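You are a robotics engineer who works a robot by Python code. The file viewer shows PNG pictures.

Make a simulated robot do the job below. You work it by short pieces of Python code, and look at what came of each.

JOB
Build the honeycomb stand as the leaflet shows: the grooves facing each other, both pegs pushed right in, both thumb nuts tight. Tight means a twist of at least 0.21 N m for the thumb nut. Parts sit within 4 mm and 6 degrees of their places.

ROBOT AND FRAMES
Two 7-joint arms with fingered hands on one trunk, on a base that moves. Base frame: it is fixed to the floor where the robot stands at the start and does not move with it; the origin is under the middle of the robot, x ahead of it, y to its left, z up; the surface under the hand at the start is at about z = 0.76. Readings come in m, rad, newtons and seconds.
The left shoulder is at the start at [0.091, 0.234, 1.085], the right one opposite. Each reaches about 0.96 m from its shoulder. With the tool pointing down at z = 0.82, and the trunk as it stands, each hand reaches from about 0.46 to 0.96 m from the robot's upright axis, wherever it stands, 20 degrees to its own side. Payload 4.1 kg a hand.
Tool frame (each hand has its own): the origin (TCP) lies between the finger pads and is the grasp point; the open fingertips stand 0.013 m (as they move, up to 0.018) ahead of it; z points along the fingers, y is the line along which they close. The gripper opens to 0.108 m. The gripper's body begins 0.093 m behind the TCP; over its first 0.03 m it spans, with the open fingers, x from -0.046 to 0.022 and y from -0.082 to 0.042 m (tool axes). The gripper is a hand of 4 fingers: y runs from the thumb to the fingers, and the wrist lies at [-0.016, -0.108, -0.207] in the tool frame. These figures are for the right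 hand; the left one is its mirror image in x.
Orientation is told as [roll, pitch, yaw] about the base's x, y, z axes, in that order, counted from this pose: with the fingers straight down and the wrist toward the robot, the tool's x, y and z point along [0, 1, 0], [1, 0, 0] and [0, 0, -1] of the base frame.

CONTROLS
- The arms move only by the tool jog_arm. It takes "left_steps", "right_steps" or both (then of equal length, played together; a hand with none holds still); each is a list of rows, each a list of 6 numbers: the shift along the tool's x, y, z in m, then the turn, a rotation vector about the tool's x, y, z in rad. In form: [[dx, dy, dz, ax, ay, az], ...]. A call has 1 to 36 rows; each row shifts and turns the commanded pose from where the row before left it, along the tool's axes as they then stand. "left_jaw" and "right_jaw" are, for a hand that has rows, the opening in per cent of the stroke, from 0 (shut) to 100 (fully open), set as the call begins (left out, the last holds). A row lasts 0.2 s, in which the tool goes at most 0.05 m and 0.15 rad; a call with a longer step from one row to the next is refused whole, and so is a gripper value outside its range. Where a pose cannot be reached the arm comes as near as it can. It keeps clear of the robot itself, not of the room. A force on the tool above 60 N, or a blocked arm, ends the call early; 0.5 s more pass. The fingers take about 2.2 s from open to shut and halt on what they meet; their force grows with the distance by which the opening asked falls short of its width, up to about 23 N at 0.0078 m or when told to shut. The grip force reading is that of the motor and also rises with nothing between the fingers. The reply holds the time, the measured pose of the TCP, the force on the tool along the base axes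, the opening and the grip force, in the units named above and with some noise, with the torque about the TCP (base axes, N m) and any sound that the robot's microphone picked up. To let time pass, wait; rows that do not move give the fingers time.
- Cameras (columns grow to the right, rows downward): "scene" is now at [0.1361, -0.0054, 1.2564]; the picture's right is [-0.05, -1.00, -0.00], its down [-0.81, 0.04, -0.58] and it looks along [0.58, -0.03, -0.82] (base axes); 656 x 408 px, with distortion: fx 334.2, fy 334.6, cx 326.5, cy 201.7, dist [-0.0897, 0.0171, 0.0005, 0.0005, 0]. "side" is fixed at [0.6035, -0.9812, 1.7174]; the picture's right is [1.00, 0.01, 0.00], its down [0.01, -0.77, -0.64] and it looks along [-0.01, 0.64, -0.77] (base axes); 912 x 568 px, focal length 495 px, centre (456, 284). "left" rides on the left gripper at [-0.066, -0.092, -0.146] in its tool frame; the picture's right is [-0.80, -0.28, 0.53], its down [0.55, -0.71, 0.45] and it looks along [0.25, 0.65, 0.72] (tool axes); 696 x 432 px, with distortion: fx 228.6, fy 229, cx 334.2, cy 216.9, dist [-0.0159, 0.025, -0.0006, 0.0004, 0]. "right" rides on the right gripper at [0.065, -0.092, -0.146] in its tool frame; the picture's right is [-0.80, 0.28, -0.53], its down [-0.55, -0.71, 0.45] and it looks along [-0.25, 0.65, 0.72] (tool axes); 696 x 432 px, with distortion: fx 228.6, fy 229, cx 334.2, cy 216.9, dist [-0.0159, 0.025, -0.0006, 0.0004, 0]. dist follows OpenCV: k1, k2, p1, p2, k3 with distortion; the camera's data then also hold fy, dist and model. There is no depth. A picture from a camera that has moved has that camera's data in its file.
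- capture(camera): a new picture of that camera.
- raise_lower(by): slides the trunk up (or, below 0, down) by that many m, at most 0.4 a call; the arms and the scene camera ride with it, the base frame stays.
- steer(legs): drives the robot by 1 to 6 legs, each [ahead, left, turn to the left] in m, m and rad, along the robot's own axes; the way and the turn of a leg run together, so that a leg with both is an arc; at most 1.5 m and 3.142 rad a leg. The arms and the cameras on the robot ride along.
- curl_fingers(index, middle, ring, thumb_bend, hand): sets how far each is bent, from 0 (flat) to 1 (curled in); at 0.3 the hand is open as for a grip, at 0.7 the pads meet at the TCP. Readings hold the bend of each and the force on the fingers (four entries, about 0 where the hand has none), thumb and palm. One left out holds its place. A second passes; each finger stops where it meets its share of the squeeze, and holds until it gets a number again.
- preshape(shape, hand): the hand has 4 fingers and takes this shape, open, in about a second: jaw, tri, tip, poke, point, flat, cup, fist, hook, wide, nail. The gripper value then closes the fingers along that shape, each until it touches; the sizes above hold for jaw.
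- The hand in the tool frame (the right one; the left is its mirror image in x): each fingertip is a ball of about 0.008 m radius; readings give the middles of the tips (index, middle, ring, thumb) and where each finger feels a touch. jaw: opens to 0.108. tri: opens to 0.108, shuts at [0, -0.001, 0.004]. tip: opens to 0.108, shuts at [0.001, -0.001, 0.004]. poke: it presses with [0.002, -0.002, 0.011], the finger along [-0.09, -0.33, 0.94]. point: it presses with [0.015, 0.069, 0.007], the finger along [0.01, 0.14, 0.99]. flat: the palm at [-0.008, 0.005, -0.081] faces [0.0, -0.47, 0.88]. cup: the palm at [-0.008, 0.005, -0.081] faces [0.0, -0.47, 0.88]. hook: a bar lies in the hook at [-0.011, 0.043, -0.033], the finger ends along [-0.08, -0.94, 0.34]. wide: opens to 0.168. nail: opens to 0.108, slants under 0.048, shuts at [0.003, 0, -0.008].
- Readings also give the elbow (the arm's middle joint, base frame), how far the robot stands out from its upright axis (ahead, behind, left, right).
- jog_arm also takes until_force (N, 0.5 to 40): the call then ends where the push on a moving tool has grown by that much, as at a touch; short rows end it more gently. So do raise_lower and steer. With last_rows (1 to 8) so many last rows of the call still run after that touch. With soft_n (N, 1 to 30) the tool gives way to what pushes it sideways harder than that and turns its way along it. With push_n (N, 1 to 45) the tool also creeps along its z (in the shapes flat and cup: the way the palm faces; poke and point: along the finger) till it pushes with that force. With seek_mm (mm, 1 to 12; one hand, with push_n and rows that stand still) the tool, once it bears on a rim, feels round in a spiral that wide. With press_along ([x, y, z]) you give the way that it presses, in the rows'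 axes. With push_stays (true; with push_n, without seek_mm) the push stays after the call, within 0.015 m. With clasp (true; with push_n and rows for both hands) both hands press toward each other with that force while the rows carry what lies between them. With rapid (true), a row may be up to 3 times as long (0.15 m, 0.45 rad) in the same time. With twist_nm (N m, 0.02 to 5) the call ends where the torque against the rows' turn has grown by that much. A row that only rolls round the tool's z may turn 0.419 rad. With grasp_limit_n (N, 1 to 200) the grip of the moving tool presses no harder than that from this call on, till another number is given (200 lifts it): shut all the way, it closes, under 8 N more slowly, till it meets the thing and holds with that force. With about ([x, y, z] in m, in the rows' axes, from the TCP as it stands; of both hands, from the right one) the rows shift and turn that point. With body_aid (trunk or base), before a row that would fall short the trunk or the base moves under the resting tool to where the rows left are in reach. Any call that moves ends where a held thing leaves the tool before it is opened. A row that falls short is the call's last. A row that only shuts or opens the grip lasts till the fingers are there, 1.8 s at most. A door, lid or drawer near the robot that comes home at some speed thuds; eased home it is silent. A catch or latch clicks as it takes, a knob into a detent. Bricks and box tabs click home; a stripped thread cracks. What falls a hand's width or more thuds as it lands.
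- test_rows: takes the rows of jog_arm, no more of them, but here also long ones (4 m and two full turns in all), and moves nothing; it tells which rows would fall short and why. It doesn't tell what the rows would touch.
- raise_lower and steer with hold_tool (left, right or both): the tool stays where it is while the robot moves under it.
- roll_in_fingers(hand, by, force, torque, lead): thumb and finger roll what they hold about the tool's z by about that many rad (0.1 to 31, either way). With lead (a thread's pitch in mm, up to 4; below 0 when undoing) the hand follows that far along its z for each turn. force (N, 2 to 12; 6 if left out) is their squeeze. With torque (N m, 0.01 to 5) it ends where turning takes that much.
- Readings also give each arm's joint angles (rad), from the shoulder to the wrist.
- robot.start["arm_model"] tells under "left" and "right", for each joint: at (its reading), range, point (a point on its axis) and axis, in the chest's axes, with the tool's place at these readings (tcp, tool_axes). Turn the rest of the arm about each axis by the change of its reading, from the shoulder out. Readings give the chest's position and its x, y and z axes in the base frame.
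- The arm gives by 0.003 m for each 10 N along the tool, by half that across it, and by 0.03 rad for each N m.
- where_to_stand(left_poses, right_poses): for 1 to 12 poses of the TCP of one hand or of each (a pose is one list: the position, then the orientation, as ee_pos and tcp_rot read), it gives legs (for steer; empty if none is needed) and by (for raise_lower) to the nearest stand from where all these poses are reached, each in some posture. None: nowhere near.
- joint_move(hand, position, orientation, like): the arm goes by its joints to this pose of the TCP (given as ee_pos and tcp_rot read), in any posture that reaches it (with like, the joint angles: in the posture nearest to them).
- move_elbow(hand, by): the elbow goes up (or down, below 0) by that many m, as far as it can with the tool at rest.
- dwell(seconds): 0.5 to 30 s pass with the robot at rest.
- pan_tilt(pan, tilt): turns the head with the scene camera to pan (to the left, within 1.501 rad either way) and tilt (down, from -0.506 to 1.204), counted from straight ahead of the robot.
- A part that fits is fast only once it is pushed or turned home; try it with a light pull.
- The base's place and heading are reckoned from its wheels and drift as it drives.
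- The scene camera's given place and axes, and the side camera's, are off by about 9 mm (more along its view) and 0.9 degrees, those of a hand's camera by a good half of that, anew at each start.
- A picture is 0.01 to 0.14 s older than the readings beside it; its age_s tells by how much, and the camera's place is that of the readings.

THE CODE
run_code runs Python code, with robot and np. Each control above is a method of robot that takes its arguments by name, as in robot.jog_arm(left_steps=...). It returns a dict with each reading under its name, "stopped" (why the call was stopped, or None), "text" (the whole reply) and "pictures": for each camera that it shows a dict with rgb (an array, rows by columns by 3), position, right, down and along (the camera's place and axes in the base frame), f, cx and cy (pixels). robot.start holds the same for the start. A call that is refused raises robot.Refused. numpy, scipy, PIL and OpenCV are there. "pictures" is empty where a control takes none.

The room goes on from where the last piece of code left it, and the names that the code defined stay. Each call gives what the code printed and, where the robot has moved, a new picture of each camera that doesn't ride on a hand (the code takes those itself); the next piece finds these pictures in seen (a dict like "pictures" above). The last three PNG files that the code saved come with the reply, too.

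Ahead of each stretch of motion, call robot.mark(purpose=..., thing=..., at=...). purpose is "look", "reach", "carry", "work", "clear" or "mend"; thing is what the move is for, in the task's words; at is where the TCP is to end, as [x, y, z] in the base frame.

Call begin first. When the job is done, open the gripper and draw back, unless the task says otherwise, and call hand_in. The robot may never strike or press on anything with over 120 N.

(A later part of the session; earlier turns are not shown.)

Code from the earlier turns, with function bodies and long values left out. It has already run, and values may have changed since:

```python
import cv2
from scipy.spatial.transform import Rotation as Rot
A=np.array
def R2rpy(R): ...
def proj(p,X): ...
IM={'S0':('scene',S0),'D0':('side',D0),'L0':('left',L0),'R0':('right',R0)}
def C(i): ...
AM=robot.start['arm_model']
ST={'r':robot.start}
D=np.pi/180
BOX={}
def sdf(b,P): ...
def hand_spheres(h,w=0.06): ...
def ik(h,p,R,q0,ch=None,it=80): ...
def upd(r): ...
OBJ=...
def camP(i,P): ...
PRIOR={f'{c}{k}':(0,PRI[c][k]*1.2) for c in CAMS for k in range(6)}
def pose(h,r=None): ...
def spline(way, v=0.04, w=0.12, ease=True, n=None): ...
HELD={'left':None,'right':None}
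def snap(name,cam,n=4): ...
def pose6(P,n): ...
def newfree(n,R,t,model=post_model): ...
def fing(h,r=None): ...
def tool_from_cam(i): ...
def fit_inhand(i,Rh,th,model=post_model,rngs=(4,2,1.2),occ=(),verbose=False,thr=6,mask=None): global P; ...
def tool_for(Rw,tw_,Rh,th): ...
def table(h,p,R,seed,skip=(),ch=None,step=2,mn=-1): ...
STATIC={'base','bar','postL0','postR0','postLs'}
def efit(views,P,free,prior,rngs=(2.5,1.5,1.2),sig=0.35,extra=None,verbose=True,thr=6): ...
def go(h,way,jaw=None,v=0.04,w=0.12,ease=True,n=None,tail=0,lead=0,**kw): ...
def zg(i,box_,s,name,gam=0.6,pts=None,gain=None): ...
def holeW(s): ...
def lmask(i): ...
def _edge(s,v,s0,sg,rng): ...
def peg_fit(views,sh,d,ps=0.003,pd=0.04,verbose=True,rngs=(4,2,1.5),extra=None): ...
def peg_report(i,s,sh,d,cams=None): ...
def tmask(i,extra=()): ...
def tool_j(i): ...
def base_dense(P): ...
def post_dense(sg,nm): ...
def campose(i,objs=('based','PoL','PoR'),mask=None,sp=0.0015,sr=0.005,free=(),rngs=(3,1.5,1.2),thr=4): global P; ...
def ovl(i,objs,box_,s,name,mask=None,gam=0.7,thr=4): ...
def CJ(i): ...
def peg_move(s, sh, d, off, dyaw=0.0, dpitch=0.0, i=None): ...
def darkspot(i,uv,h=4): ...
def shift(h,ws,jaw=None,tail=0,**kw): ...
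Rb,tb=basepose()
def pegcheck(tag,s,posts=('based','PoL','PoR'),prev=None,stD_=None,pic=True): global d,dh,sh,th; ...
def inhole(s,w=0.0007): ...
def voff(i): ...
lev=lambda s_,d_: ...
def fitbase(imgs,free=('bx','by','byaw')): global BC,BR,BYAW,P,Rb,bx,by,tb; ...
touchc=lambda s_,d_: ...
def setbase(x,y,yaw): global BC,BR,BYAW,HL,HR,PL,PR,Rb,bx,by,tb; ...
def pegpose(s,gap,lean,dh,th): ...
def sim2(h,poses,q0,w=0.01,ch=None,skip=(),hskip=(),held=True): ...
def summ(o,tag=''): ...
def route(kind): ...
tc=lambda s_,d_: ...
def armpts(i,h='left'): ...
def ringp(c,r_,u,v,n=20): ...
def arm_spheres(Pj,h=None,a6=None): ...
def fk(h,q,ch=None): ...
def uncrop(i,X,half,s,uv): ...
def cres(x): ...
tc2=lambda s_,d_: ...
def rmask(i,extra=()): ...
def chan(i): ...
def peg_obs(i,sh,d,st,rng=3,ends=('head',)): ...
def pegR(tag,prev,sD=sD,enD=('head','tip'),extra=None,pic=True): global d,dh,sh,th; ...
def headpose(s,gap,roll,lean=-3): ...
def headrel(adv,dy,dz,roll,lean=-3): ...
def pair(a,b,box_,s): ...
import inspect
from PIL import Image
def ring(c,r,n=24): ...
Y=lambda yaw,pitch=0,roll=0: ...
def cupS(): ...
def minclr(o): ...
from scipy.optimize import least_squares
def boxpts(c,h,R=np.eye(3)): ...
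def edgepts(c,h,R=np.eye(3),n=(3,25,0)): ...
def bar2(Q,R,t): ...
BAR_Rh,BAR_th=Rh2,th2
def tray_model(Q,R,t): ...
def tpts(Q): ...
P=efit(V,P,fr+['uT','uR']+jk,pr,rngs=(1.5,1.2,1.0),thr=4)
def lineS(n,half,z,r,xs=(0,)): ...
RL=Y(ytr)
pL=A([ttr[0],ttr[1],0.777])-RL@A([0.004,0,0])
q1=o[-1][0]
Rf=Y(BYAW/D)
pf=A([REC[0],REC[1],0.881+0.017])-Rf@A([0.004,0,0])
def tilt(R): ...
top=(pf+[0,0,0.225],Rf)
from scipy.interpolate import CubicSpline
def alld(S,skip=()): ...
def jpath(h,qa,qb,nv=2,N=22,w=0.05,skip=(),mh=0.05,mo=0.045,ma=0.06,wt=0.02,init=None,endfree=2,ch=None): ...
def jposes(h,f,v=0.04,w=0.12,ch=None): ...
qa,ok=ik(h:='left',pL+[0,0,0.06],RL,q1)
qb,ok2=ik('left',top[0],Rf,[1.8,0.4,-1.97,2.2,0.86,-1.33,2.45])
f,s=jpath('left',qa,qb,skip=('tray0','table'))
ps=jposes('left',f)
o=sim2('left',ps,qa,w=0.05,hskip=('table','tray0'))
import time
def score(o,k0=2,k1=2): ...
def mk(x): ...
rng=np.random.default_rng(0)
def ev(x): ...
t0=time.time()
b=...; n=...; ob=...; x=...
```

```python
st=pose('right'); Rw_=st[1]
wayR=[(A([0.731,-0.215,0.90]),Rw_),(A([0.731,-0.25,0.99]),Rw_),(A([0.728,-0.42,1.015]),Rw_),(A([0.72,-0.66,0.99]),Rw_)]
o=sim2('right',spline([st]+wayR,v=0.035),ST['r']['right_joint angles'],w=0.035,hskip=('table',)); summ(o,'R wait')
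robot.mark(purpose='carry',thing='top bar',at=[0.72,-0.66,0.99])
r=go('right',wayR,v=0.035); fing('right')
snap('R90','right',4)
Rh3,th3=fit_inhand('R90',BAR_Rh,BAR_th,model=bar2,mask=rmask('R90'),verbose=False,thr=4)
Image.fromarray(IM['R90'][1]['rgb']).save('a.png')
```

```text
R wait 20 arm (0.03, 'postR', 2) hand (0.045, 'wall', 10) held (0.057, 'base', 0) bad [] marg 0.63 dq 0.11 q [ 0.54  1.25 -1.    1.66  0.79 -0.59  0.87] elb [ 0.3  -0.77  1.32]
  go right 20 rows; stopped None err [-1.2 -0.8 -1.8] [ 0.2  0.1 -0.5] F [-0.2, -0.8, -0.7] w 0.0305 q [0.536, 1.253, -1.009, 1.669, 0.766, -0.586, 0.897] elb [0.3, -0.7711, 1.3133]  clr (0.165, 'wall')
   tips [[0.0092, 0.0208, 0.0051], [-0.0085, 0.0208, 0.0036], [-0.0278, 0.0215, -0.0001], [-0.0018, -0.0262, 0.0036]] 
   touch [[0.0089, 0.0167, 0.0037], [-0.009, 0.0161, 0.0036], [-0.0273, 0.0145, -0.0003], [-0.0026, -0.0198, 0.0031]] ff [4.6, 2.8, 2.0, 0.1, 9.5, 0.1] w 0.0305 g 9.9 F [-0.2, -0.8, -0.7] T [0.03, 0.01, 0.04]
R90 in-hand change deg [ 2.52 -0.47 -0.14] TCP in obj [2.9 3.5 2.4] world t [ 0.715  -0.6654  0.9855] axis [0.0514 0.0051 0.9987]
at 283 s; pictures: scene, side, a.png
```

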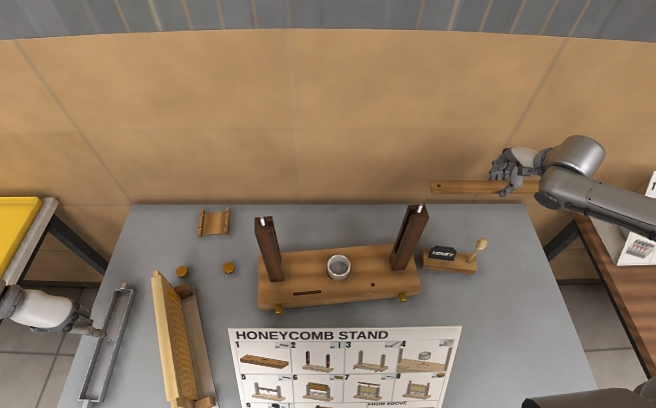

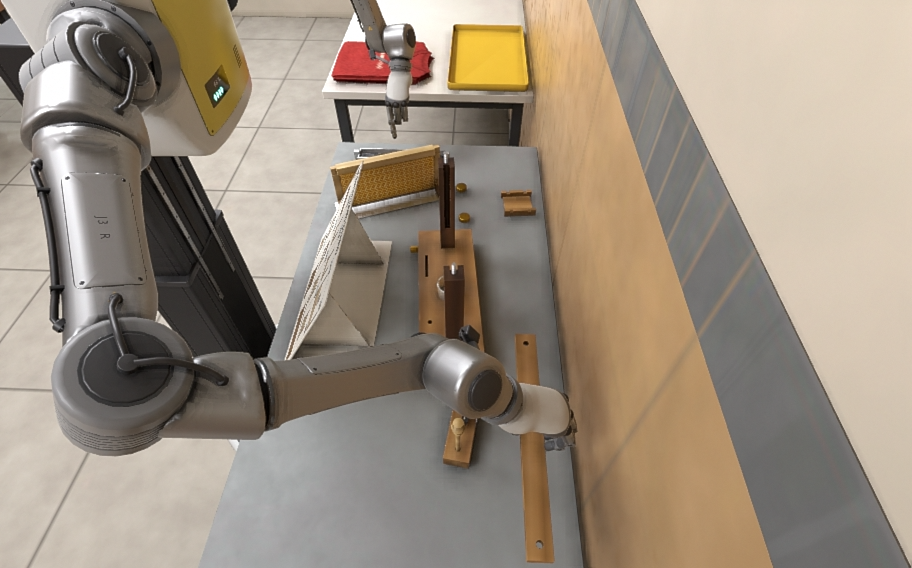

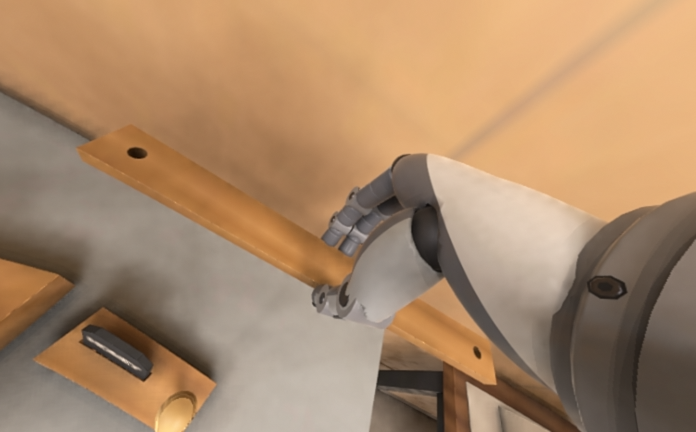

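```python
rows=[]
for i in ('R88','R89','R90'):
    ims=[]
    for b in ((70,110,170,180),(300,215,400,285),(430,325,530,395)):
        zg(i,b,5,'a.png',gam=1.0); ims.append(np.array(Image.open('a.png')))
    rows.append(np.hstack(ims))
Image.fromarray(np.vstack(rows)).save('a.png')
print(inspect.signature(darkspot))
```

```text
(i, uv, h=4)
at 283 s; pictures: a.png
```

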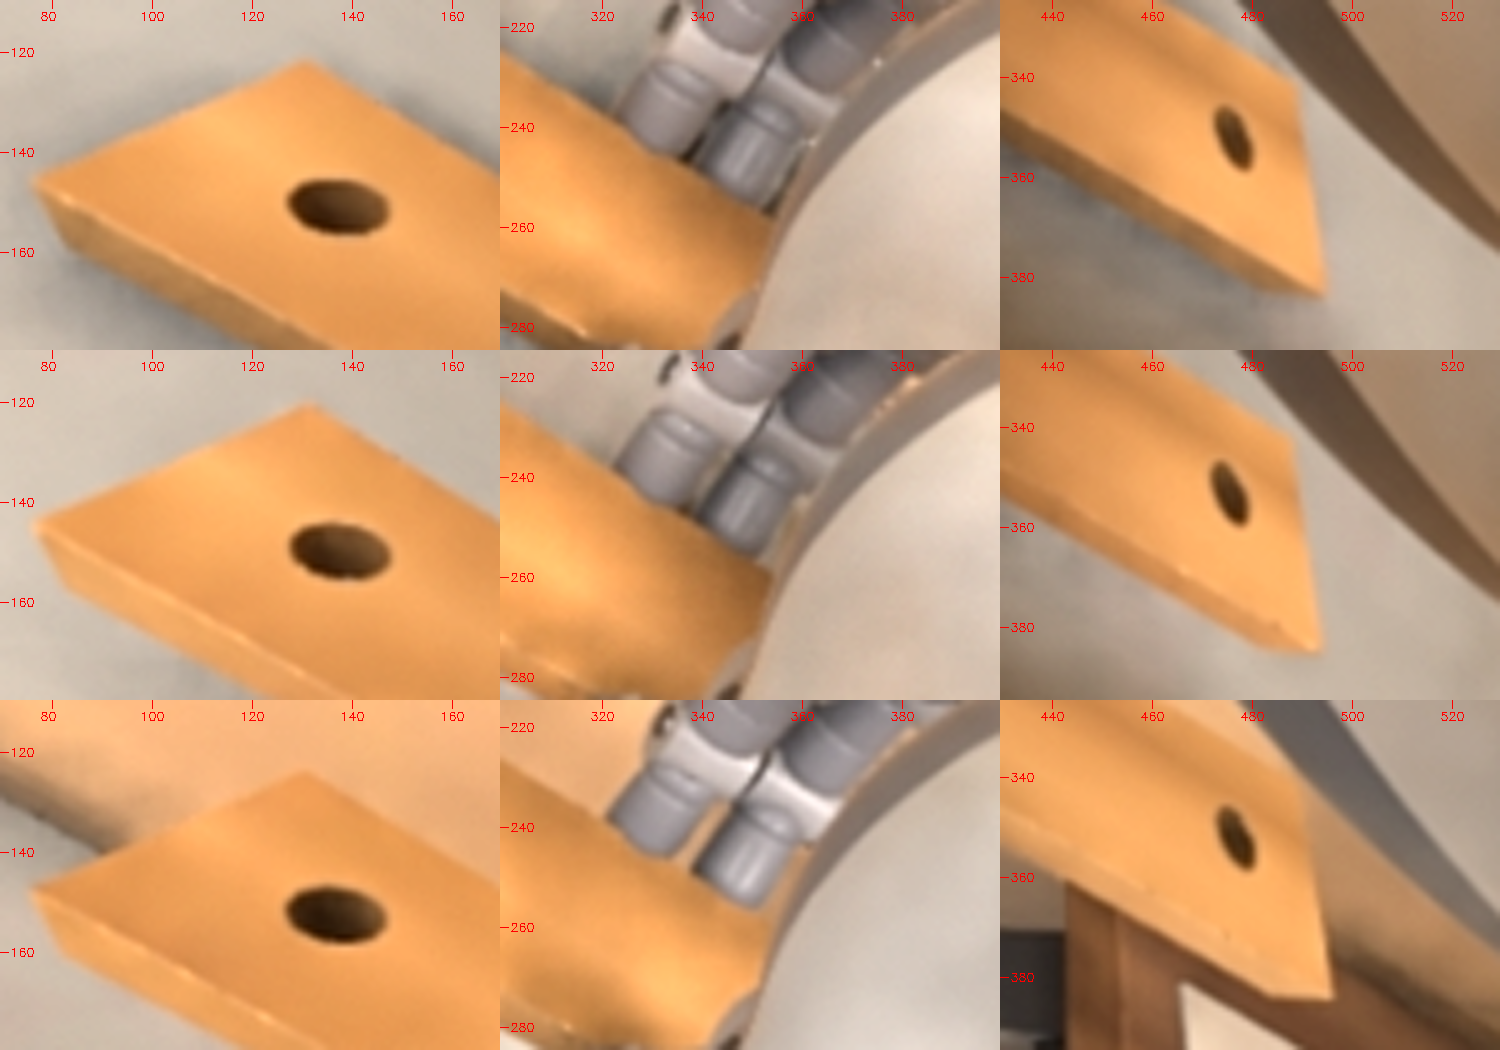

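```python
def barchk(tag):
    global BAR_Rh,BAR_th
    i='R'+tag; snap(i,'right',3); r=ST['r']
    a=darkspot(i,(137,152),8); b=darkspot(i,(477,352),6)
    print('  bar holes px',np.round(a,1),np.round(b,1),'w',r['right_gripper_width'],'ff',r['right_finger forces'],'tips',r['right_fingertips'])
print(darkspot('R90',(137,152),8),darkspot('R90',(477,352),6))
HELD['left']=None
robot.mark(purpose='reach',thing='drip tray',at=[float(x) for x in pL])
r=upd(robot.preshape(shape='jaw',hand='left'))
r=go('left',[(pL+[0,0.001,0.035],RL),(pL+[0,0,0.0],RL)],jaw=68,v=0.022); fing('left')
snap('L91','left',4); barchk('91')
p,R=pose('left'); tips=A(ST['r']['left_fingertips'])@R.T+p
zg('L91',(150,60,696,432),2,'a.png',gam=1.0,pts=proj(C('L91'),np.r_[OBJ['tray'](P)[0][:,:3],tips]))
```

```text
[136.3997 152.8811] [476.8716 352.623 ]
  go left 7 rows; stopped None err [-1.1  1.   0.5] [ 0.   0.  -0.1] F [-0.6, -0.7, 0.1] w 0.0744 q [0.562, 1.204, -1.967, 1.098, 0.058, 0.817, 0.274] elb [0.2865, 0.3787, 1.2907]  clr (0.167, 'tray0')
   tips [[-0.0079, 0.0439, 0.0041], [0.0102, 0.0451, 0.0037], [0.0275, 0.0449, -0.0001], [0.0049, -0.0438, 0.0031]] 
   touch None ff [0.0, 0.1, 0.0, 0.0, 0.0, 0.1] w 0.0744 g 0.1 F [-0.6, -0.7, 0.1] T [-0.04, -0.01, -0.03]
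  bar holes px [136.6 150.8] [474.5 353.3] w 0.0309 ff [4.9, 2.9, 1.5, 0.0, 9.3, 0.1] tips [[0.0088, 0.0205, 0.0039], [-0.0085, 0.0208, 0.0036], [-0.0282, 0.021, 0.0008], [-0.0018, -0.0262, 0.0036]]
at 286 s; pictures: scene, side, a.png
```

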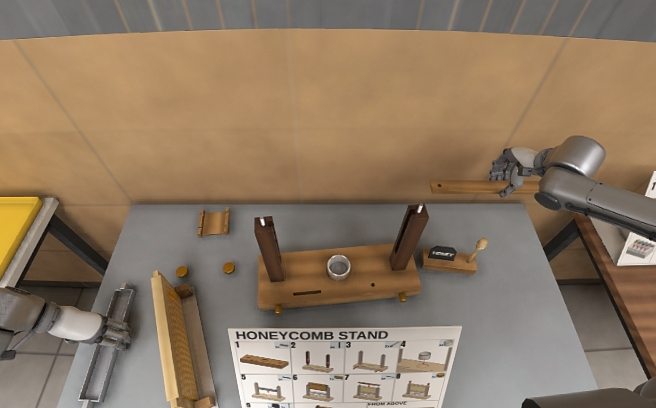

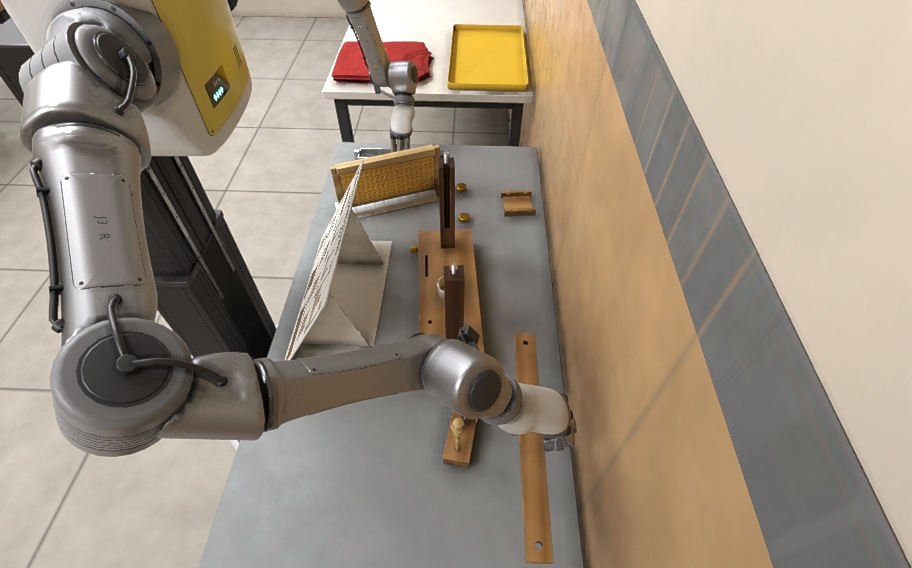

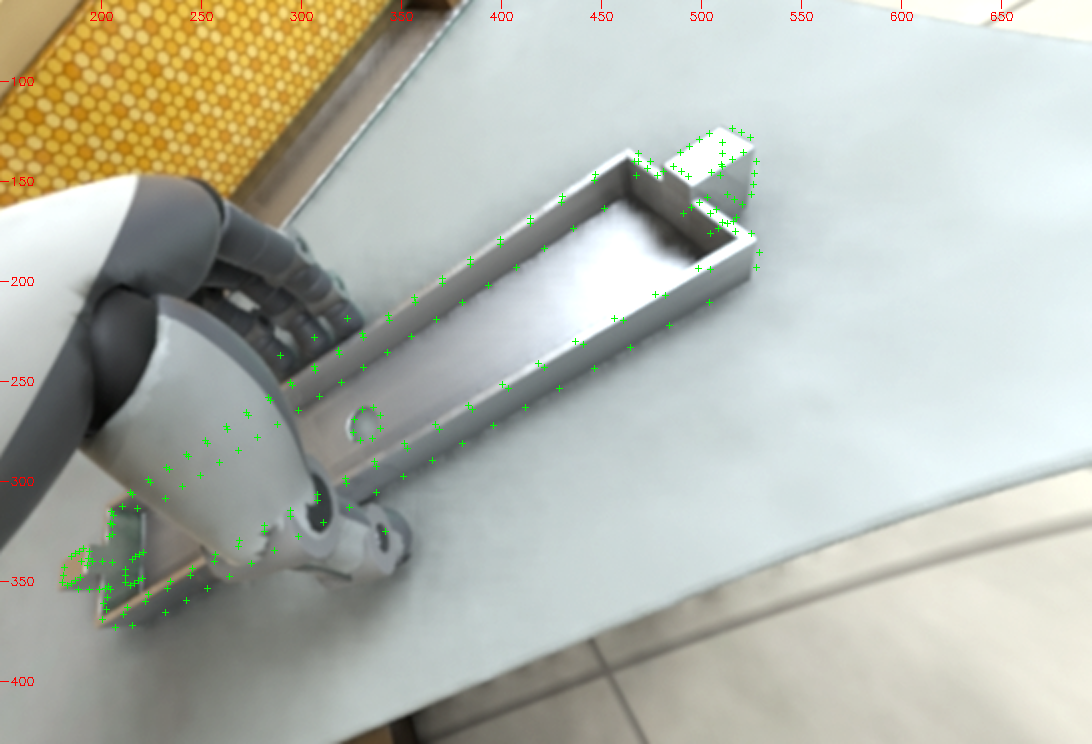

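```python
Rh3,th3=fit_inhand('R91',BAR_Rh,BAR_th,model=bar2,mask=rmask('R91'),verbose=False,thr=4)
r=upd(robot.jog_arm(left_steps=[[0]*6]*6,left_jaw=0,grasp_limit_n=12)); print(r['time'],r['stopped']); fing('left')
snap('L92','left',4); barchk('92')
Rh3,th3=fit_inhand('R92',BAR_Rh,BAR_th,model=bar2,mask=rmask('R92'),verbose=False,thr=4)
```

```text
R91 in-hand change deg [ 2.42  0.39 -0.15] TCP in obj [3.1 3.1 2.3] world t [ 0.716  -0.6637  0.9848] axis [ 0.0504 -0.01    0.9987]
288.9 None
   tips [[-0.0075, 0.0307, 0.0039], [0.0102, 0.0313, 0.004], [0.0284, 0.0316, -0.0003], [0.0038, -0.0317, 0.0026]] 
   touch [[-0.0078, 0.0248, 0.004], [0.0092, 0.0248, 0.0045], [0.0283, 0.0247, 0.0], [0.0025, -0.0273, 0.0036]] ff [6.4, 2.8, 1.6, 0.0, 11.2, 0.0] w 0.0473 g 11.8 F [0.29, 0.07, 0.07] T [0.03, -0.02, -0.02]
  bar holes px [136.7 151.4] [476.4 353.7] w 0.0322 ff [4.9, 2.8, 1.8, 0.1, 9.4, 0.1] tips [[0.0088, 0.0205, 0.0039], [-0.01, 0.0211, 0.0045], [-0.0283, 0.0208, -0.0003], [-0.0018, -0.0262, 0.0036]]
R92 in-hand change deg [ 1.72 -0.42  0.27] TCP in obj [3.3 2.8 2.1] world t [ 0.7158 -0.6634  0.9849] axis [0.0389 0.0041 0.9992]
at 289 s; pictures: scene, side
```

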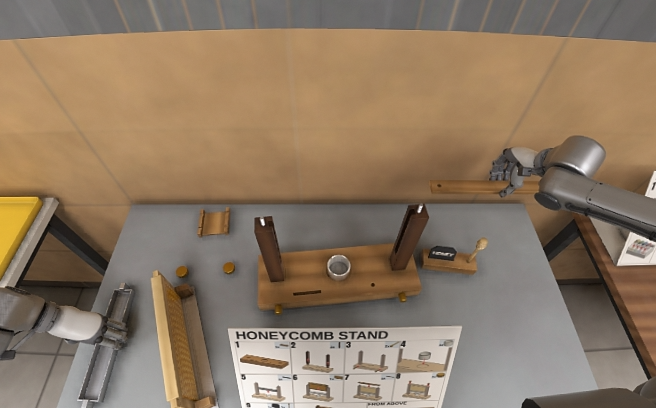

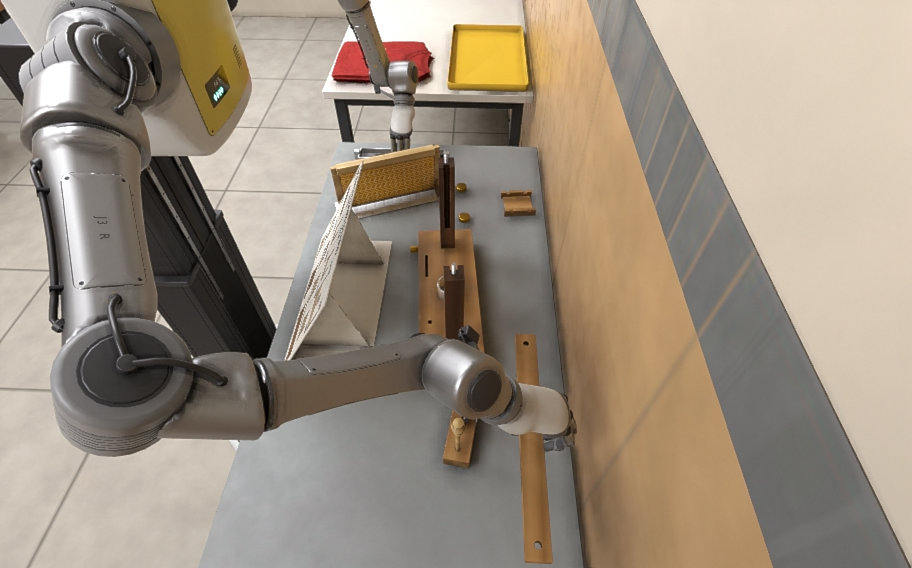

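```python
p0,R0=pose('left'); q0=A(ST['r']['left_joint angles'])
HELD['left']=np.r_[lineS(15,0.125,0.006,0.012,(-0.016,0.016)),lineS(2,0.143,0.008,0.008)]+[0.004,0,0,0]
cands=[]
for a in ((0.481,0.292,0.984,-67),(0.47,0.29,0.98,-65)):
 for b_ in ((0.61,0.19,1.06,-36),(0.60,0.17,1.08,-38),(0.59,0.18,1.07,-34),(0.62,0.16,1.08,-34)):
  for c_ in ((0.63,-0.05,1.15,-8),(0.65,-0.05,1.15,-8),(0.65,-0.08,1.155,-2)):
    way=[(p0+[0.003,0,0.07],R0),(A(a[:3]),Y(a[3])),(A(b_[:3]),Y(b_[3])),(A(c_[:3]),Y(c_[3])),(pf+[0.01,0.03,0.24],Rf),(pf+[0,0,0.205],Rf)]
    o=sim2('left',spline([(p0,R0)]+way),q0,w=0.05,hskip=('table','tray0')); cands.append((score(o,2,4)-0.3*max(0,o[-1][0][2]+1.95),a,b_,c_,o,way))
cands.sort(key=lambda t:-t[0])
for t in cands[:5]: summ(t[4][:-3],str(t[:4])); print('    end',np.round(t[4][-1][0],2))
zg('L92',(440,110,550,220),8,'a.png',gam=1.0); zg('L92',(165,290,275,400),8,'b.png',gam=1.0)
Image.fromarray(np.hstack([np.array(Image.open(f)) for f in ('b.png','a.png')])[:, 80:1680]).save('a.png')
```

```text
(np.float64(0.8416933919616147), (0.47, 0.29, 0.98, -65), (0.61, 0.19, 1.06, -36), (0.65, -0.05, 1.15, -8)) 22 arm (0.184, 'tray0', 0) hand (0.061, 'studL', 19) held (0.035, 'studL', 14) bad [] marg 0.21 dq 0.16 q [ 1.7   0.63 -1.91  2.29  0.75 -1.36  2.26] elb [0.54 0.12 1.51]
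    end [ 1.66  0.41 -1.89  2.18  0.78 -1.44  2.39]
(np.float64(0.8256898864080885), (0.481, 0.292, 0.984, -67), (0.61, 0.19, 1.06, -36), (0.65, -0.05, 1.15, -8)) 22 arm (0.184, 'tray0', 0) hand (0.061, 'studL', 19) held (0.034, 'studL', 14) bad [] marg 0.21 dq 0.16 q [ 1.7   0.63 -1.91  2.29  0.75 -1.36  2.27] elb [0.54 0.12 1.51]
    end [ 1.66  0.41 -1.9   2.18  0.79 -1.44  2.39]
(np.float64(0.7822166749646841), (0.47, 0.29, 0.98, -65), (0.62, 0.16, 1.08, -34), (0.65, -0.05, 1.15, -8)) 22 arm (0.184, 'tray0', 0) hand (0.061, 'studL', 19) held (0.035, 'studL', 14) bad [] marg 0.21 dq 0.18 q [ 1.71  0.63 -1.92  2.29  0.75 -1.35  2.27] elb [0.54 0.12 1.51]
    end [ 1.67  0.41 -1.9   2.18  0.79 -1.43  2.39]
(np.float64(0.7814507804255013), (0.47, 0.29, 0.98, -65), (0.61, 0.19, 1.06, -36), (0.65, -0.08, 1.155, -2)) 22 arm (0.184, 'tray0', 0) hand (0.069, 'studL', 19) held (0.033, 'studL', 14) bad [] marg 0.20 dq 0.16 q [ 1.71  0.63 -1.91  2.28  0.77 -1.36  2.27] elb [0.54 0.12 1.51]
    end [ 1.66  0.41 -1.9   2.18  0.79 -1.44  2.39]
(np.float64(0.7798988303685095), (0.481, 0.292, 0.984, -67), (0.59, 0.18, 1.07, -34), (0.65, -0.05, 1.15, -8)) 22 arm (0.184, 'tray0', 0) hand (0.061, 'studL', 19) held (0.032, 'studL', 14) bad [] marg 0.21 dq 0.16 q [ 1.69  0.63 -1.9   2.29  0.75 -1.36  2.26] elb [0.54 0.12 1.5 ]
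    end [ 1.65  0.41 -1.89  2.18  0.78 -1.45  2.38]
at 289 s; pictures: b.png, a.png
```

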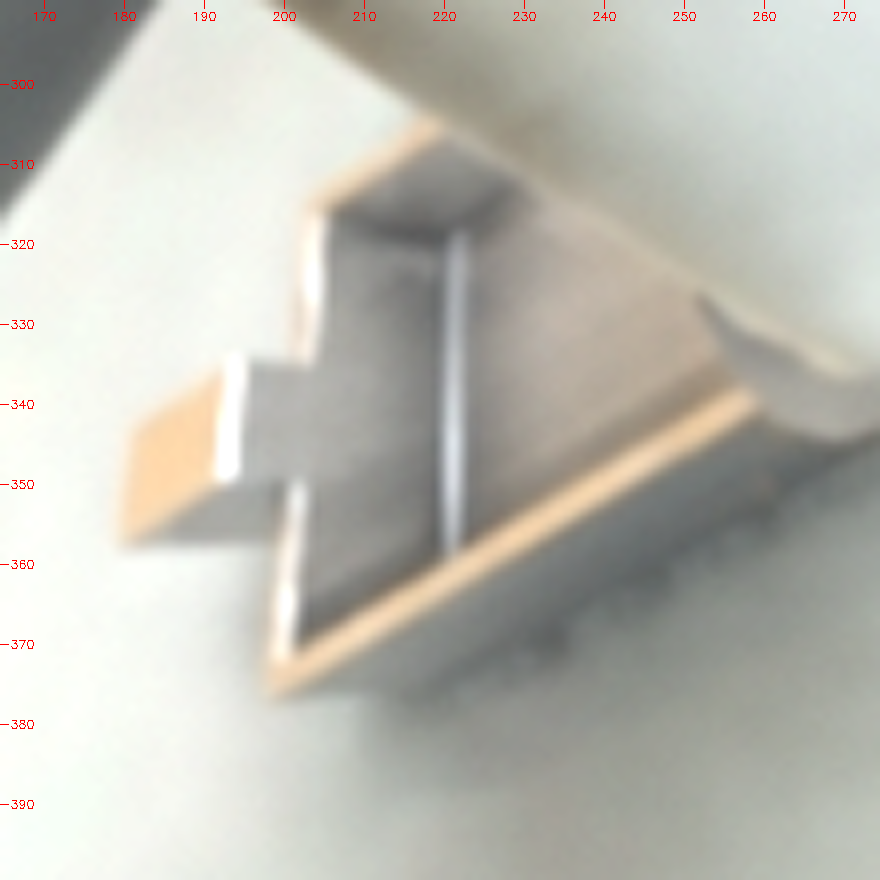

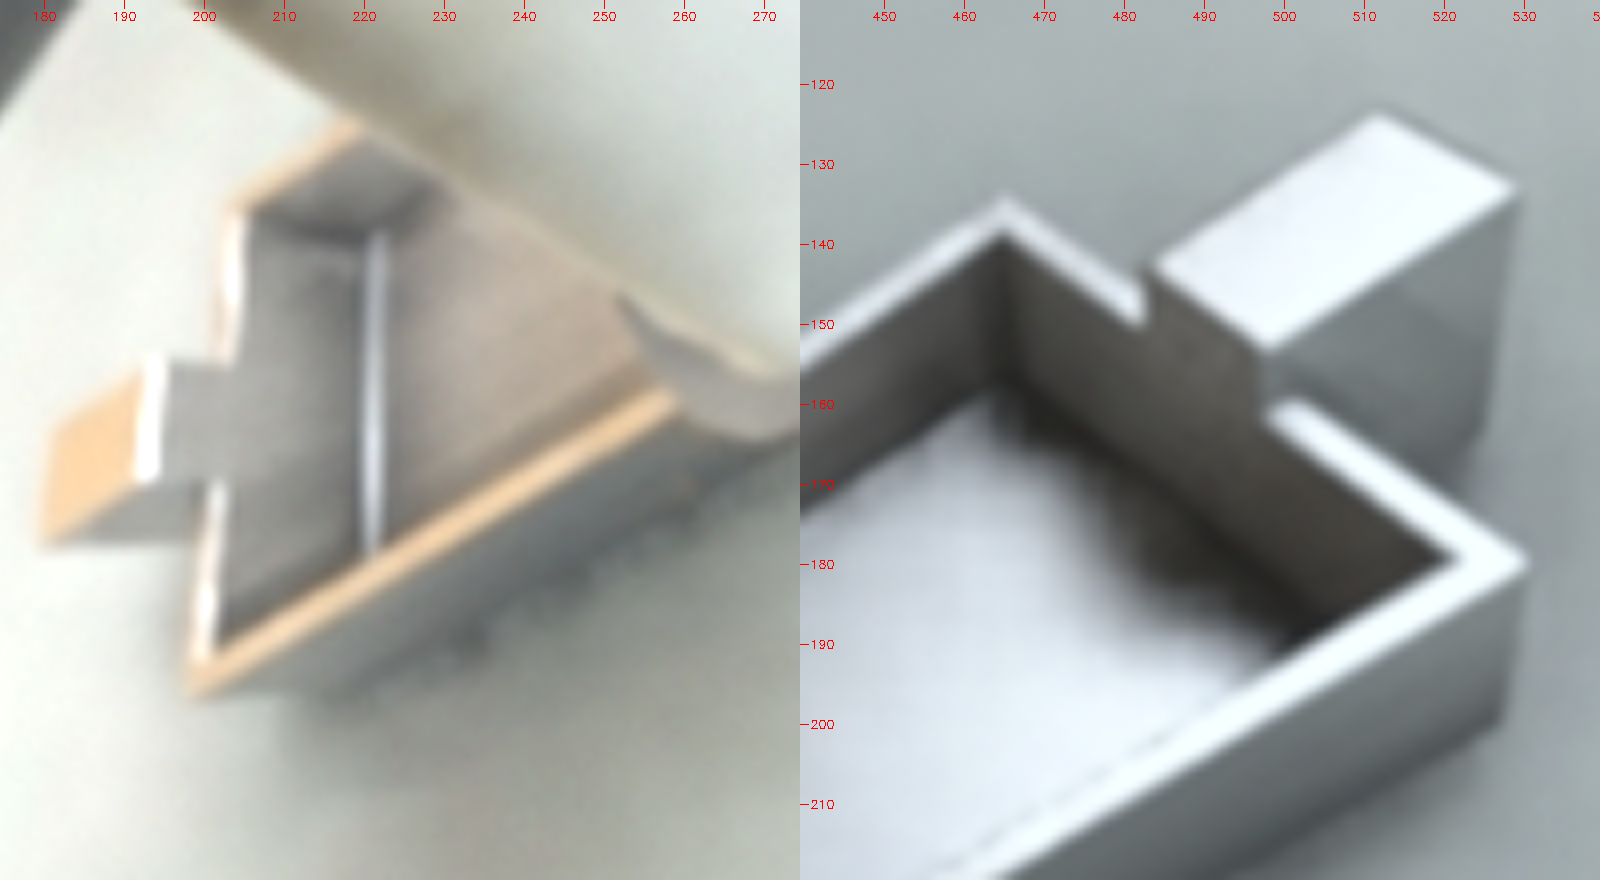

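```python
way_tray=cands[0][5]
def lmask(i,extra=()):
    m=np.zeros(IM[i][1]['rgb'].shape[:2],np.uint8)
    cv2.fillPoly(m,[A([(0,205),(120,165),(215,143),(250,148),(265,160),(305,178),(335,220),(325,238),(296,250),(303,285),(322,300),(345,296),(358,312),(355,345),(320,352),(270,348),(250,330),(200,295),(160,345),(100,432),(0,432)],np.int32)],1)
    for e in extra: cv2.fillPoly(m,[A(e,np.int32)],1)
    return m>0
obs={'L92':dict(nR=(465,133.5),nL=(531,180),fL=(197.5,377),fR=(202.5,314.3),nLb=(527,200),tR=(511.8,123.2),tL=(529.8,133.2),tRi=(482.7,142.6),tLi=(498,153.5),fT1=(179.2,358.2),fT2=(181,342.8))}
def tpts2(Q):
    d=tpts(Q); d.update(fT1=[-Q['uB'],Q['uE'],Q['uBH']],fT2=[Q['uB'],Q['uE'],Q['uBH']]); return d
fr=['tray_x','tray_y','tray_z','tray_a','tray_b','tray_c','uW','uH','uE','uB','uBH','uT']
def res(x):
    Q=dict(P); Q.update(zip(fr,x)); R,t=pose6(Q,'tray'); pt=tpts2(Q); r=[]
    for i,o in obs.items():
        for k,uv in o.items(): r+=list((proj(camP(i,Q),R@A(pt[k])+t)[0]-uv))
    return np.r_[r,Q['tray_a']*100,Q['tray_b']*100]
s=least_squares(res,[P[k] for k in fr],x_scale=0.001); print(dict(zip(fr,np.round(s.x,4))),np.round(s.fun,1))
P.update(zip(fr,s.x))
pr=dict(PRIOR); pr.update({k:(P[k],0.001) for k in fr}); pr.update(tray_a=(0,0.005),tray_b=(0,0.005),tray_c=(P['tray_c'],0.01))
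Q=efit({'L92':(['tray'],[],lmask('L92'))},P,fr+['uR'],pr,rngs=(1.5,1.2,1.0),thr=4); P=Q
ovl('L92',['tray'],(165,110,550,400),4,'a.png',mask=lmask('L92'))
```

```text
{'tray_x': np.float64(0.4163), 'tray_y': np.float64(0.3388), 'tray_z': np.float64(0.7596), 'tray_a': np.float64(-0.0023), 'tray_b': np.float64(-0.001), 'tray_c': np.float64(0.0048), 'uW': np.float64(0.026), 'uH': np.float64(0.0216), 'uE': np.float64(0.1512), 'uB': np.float64(0.0061), 'uBH': np.float64(0.0294), 'uT': np.float64(0.0021)} [ 0.1  0.2 -0.2  0.  -0.2  0.2  0.  -0.   0.1  0.  -0.   0.1  0.1 -0.1 -0.1 -0.   0.  -0.1 -0.  -0.2  0.3  0.  -0.2 -0.1]
{'L92': (128, 0.17)}
tray_x=0.4158(0.1) tray_y=0.3391(0.1) tray_z=0.7586(0.2) tray_a=0.0028(3.3) tray_b=-0.0026(1.4) tray_c=0.0061(0.8) uW=0.0261(0.1) uH=0.0219(0.2) uE=0.1507(0.1) uB=0.0060(0.1) uBH=0.0302(0.2) uT=0.0027(0.1) uR=0.0072(0.1)
at 289 s; pictures: a.png
```

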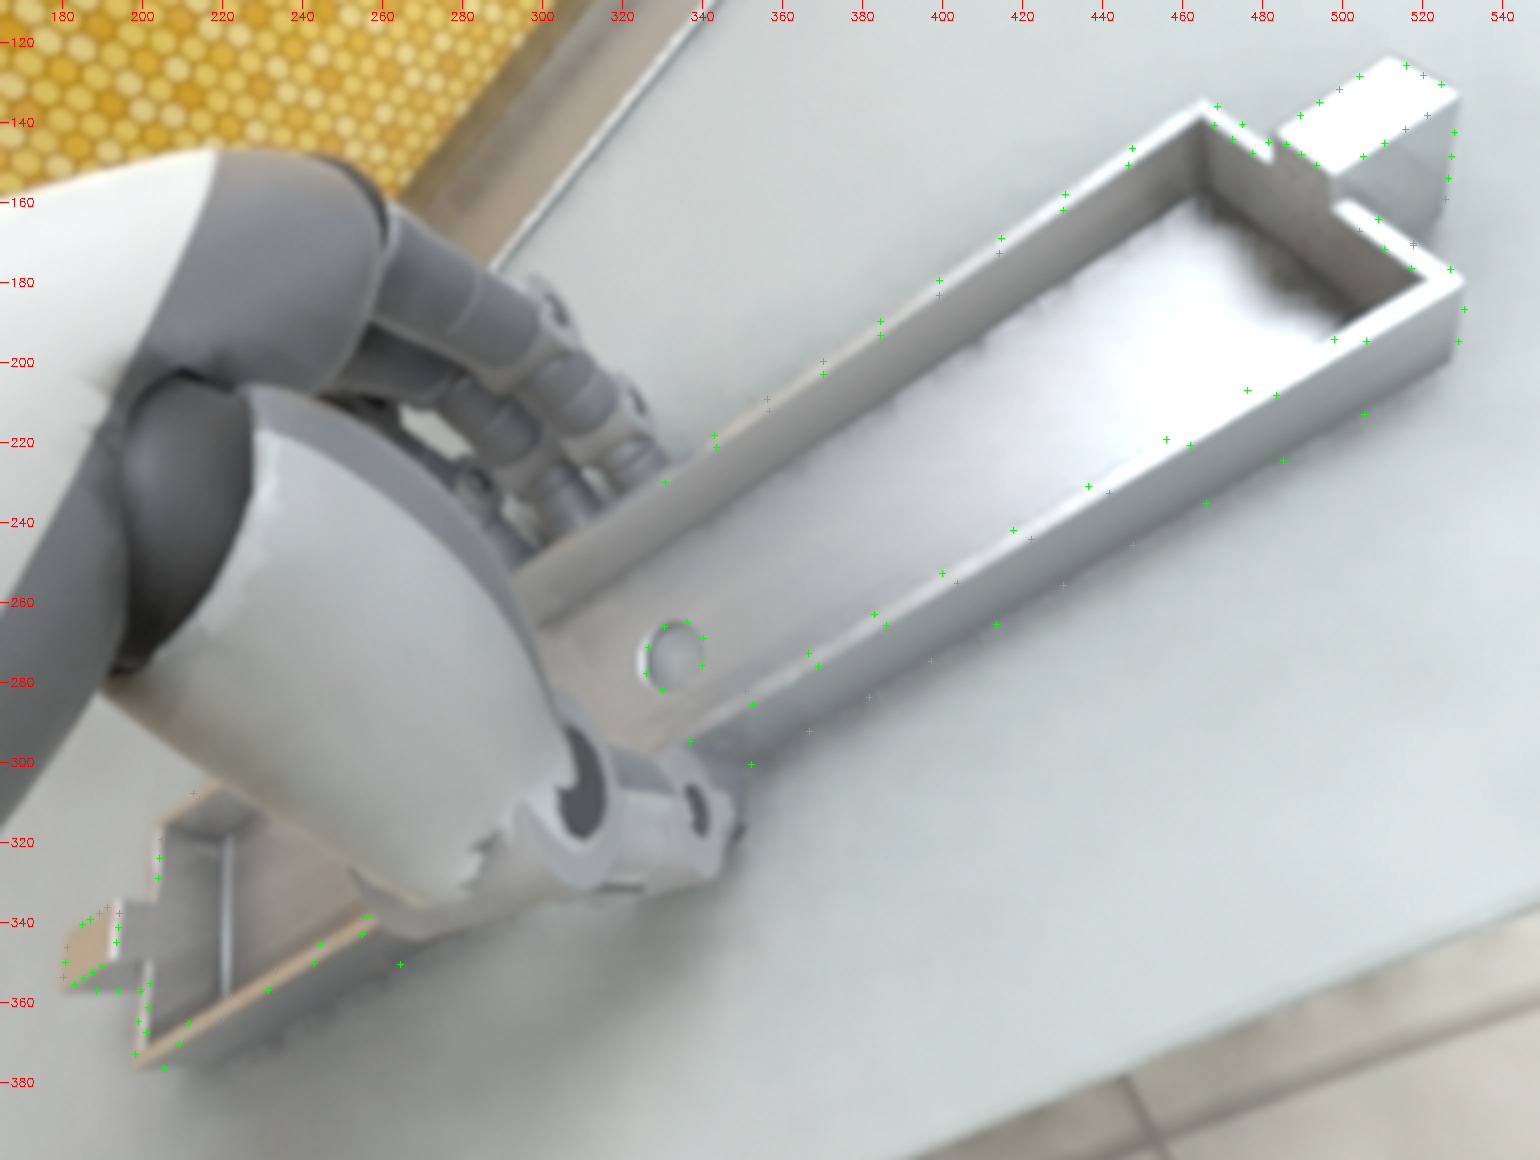

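```python
Rw,tw_=pose6(P,'tray'); pc_,Rc_=tool_from_cam('L92'); TR_Rh,TR_th=Rc_.T@Rw,Rc_.T@(tw_-pc_); print(np.round(TR_Rh,3),TR_th)
MID=tb+Rb@[0.005,0,0]
ph,Rh_=tool_for(Rb,MID+[0,0,0.25+0.027],TR_Rh,TR_th); print(ph,np.round(A(R2rpy(Rh_))/D,2))
way=way_tray[:4]+[(ph+[0.01,0.03,0.035],Rh_),(ph,Rh_)]
o=sim2('left',spline([pose('left')]+way),ST['r']['left_joint angles'],w=0.05,hskip=('table','tray0')); summ(o[:-3]); summ(o[-3:])
robot.mark(purpose='carry',thing='drip tray',at=[float(x) for x in ph-[0,0,0.207]])
r=go('left',way); fing('left'); BOX.pop('tray0',None)
snap('L93','left',6); snap('D93','side',6); snap('S93','scene',6); barchk('93')
Image.fromarray(cv2.resize(IM['L93'][1]['rgb'],None,fx=2,fy=2,interpolation=cv2.INTER_CUBIC)).save('a.png')
```

```text
[[ 0.007  1.    -0.   ]
 [ 1.    -0.007  0.001]
 [ 0.001 -0.    -1.   ]] [ 0.0032 -0.0017  0.0189]
[ 0.5822 -0.2531  1.1069] [-0.03 -0.08  3.45]
 22 arm (0.184, 'tray0', 0) hand (0.061, 'studL', 19) held (0.035, 'studL', 14) bad [] marg 0.21 dq 0.16 q [ 1.7   0.64 -1.91  2.29  0.75 -1.35  2.25] elb [0.54 0.13 1.51]
 3 arm (0.213, 'wall', 2) hand (0.115, 'postL', 0) held (0.01, 'studL', 2) bad [] marg 0.26 dq 0.07 q [ 1.66  0.42 -1.89  2.18  0.79 -1.44  2.38] elb [0.55 0.05 1.47]
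  go left 25 rows; stopped None err [ 1.2 -0.7  0.2] [0.2 0.1 0. ] F [0.0, 0.1, -2.0] w 0.0457 q [1.71, 0.422, -1.925, 2.199, 0.799, -1.408, 2.414] elb [0.5552, 0.0442, 1.4862]  clr (0.214, 'wall')
   tips [[-0.008, 0.0301, 0.0046], [0.0102, 0.0313, 0.004], [0.0284, 0.0316, -0.0003], [0.0038, -0.0317, 0.0026]] 
   touch [[-0.0079, 0.0258, 0.0052], [0.0097, 0.0253, 0.0039], [0.0283, 0.0261, 0.0004], [0.0031, -0.0254, 0.0025]] ff [6.3, 2.8, 1.9, 0.0, 11.0, 0.0] w 0.0457 g 11.9 F [0.0, 0.1, -2.0] T [-0.01, -0.02, 0.03]
  bar holes px [136.7 151.4] [476.  353.6] w 0.0321 ff [4.7, 2.6, 1.9, 0.0, 9.1, 0.0] tips [[0.0088, 0.0205, 0.0039], [-0.01, 0.0211, 0.0045], [-0.0283, 0.0208, -0.0003], [-0.0018, -0.0262, 0.0036]]
at 295 s; pictures: scene, side, a.png
```

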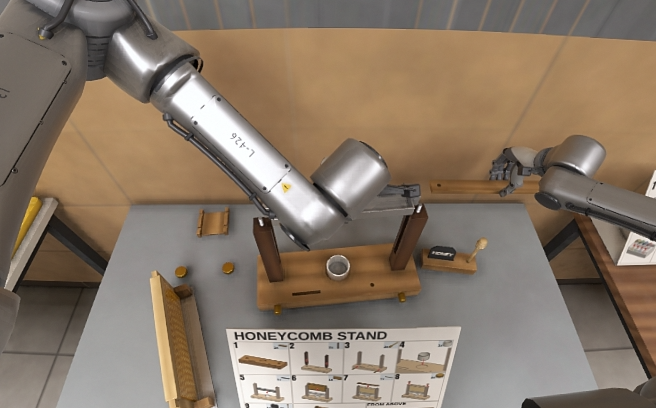

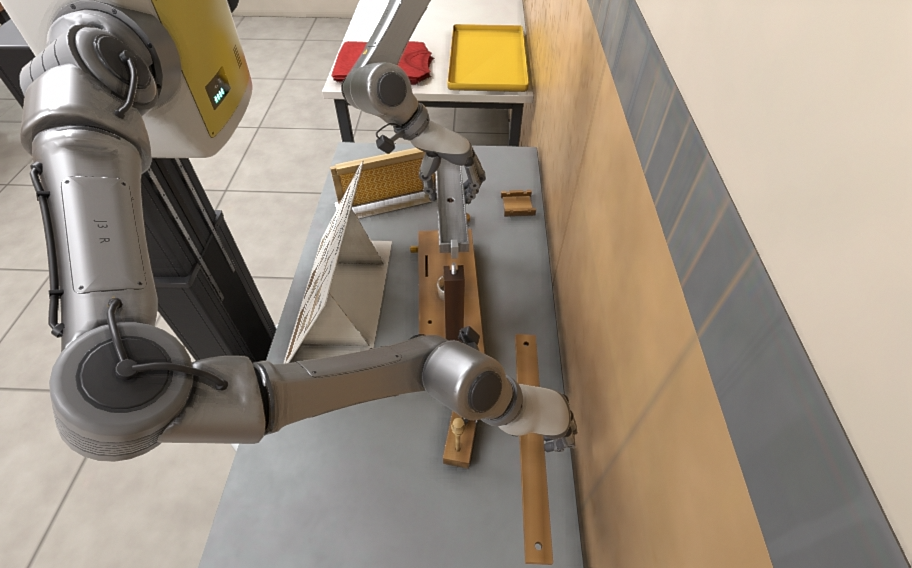

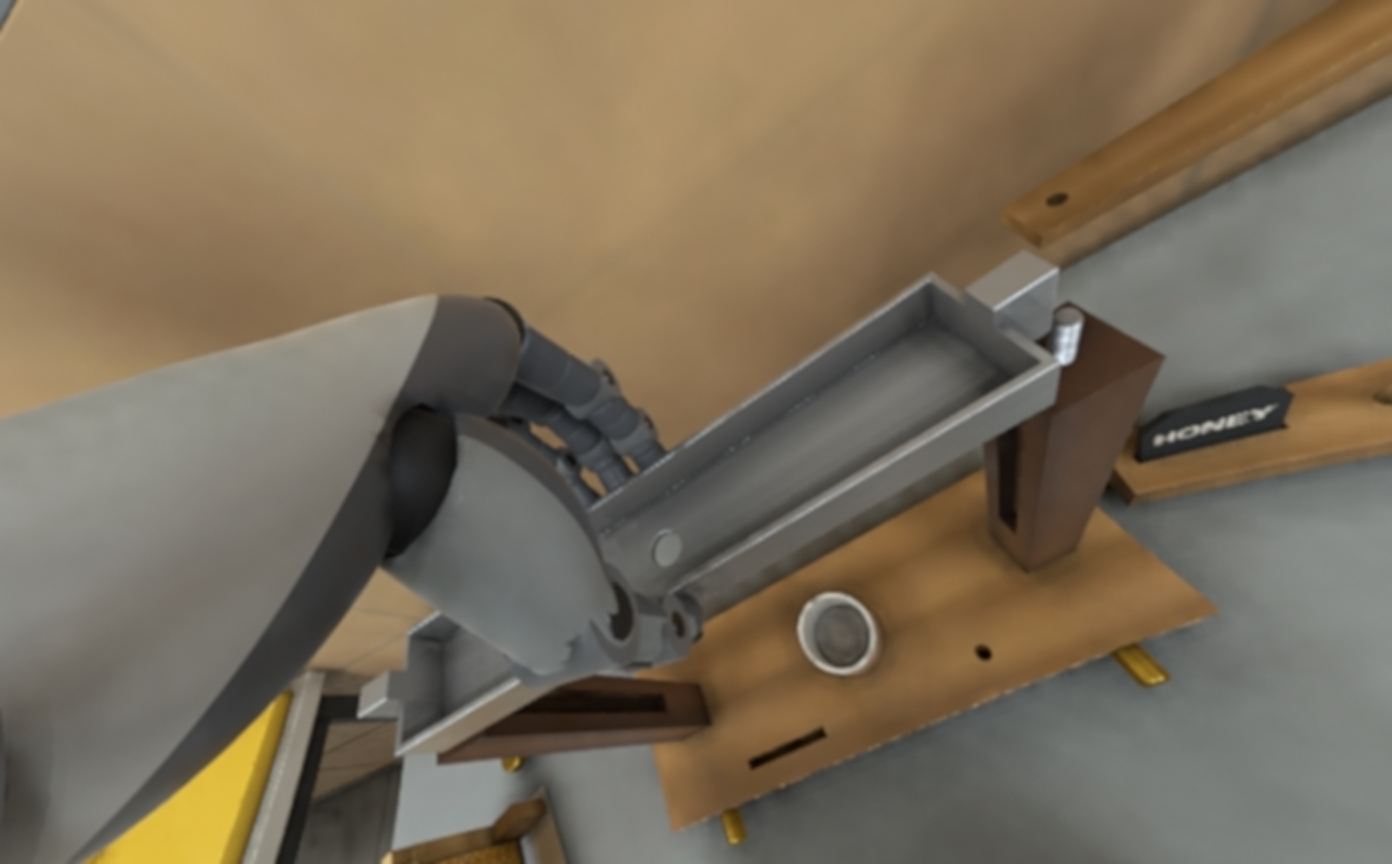

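```python
print({k:PRIOR.get(k) for k in P if k.startswith('Po')},STATIC)
TR_Rh2,TR_th2=fit_inhand('L93',TR_Rh,TR_th,model=tray_model,mask=lmask('L93'),verbose=True,thr=3,rngs=(2,1.5,1.0))
ks=newfree('tray',*pose6(P,'tmp'),tray_model)
ovl('L93',['tray','based','PoL','PoR'],(165,110,620,430),3,'a.png',mask=lmask('L93'))
```

```text
{'PoLdx': (0, 0.0004), 'PoLdy': (0, 0.0004), 'PoLda': (0, 0.004), 'PoLdb': (0, 0.004), 'PoLdc': (0, 0.004), 'PoRdx': (0, 0.0004), 'PoRdy': (0, 0.0004), 'PoRda': (0, 0.004), 'PoRdb': (0, 0.004), 'PoRdc': (0, 0.004)} {'base', 'postR0', 'bar', 'postL0', 'based', 'PoR', 'PoL', 'postLs'}
{'L93': (133, 0.25)}
tmp_x=0.5813(0.1) tmp_y=-0.2515(0.1) tmp_z=1.0877(0.1) tmp_a=0.0100(1.5) tmp_b=0.0100(2.8) tmp_c=0.0048(0.9)
L93 in-hand change deg [ 0.54  0.61 -0.27] TCP in obj [ 1.4 -3.1 19.6] world t [ 0.5813 -0.2515  1.0877] axis [ 0.0105 -0.0132  0.9999]
at 295 s; pictures: a.png
```

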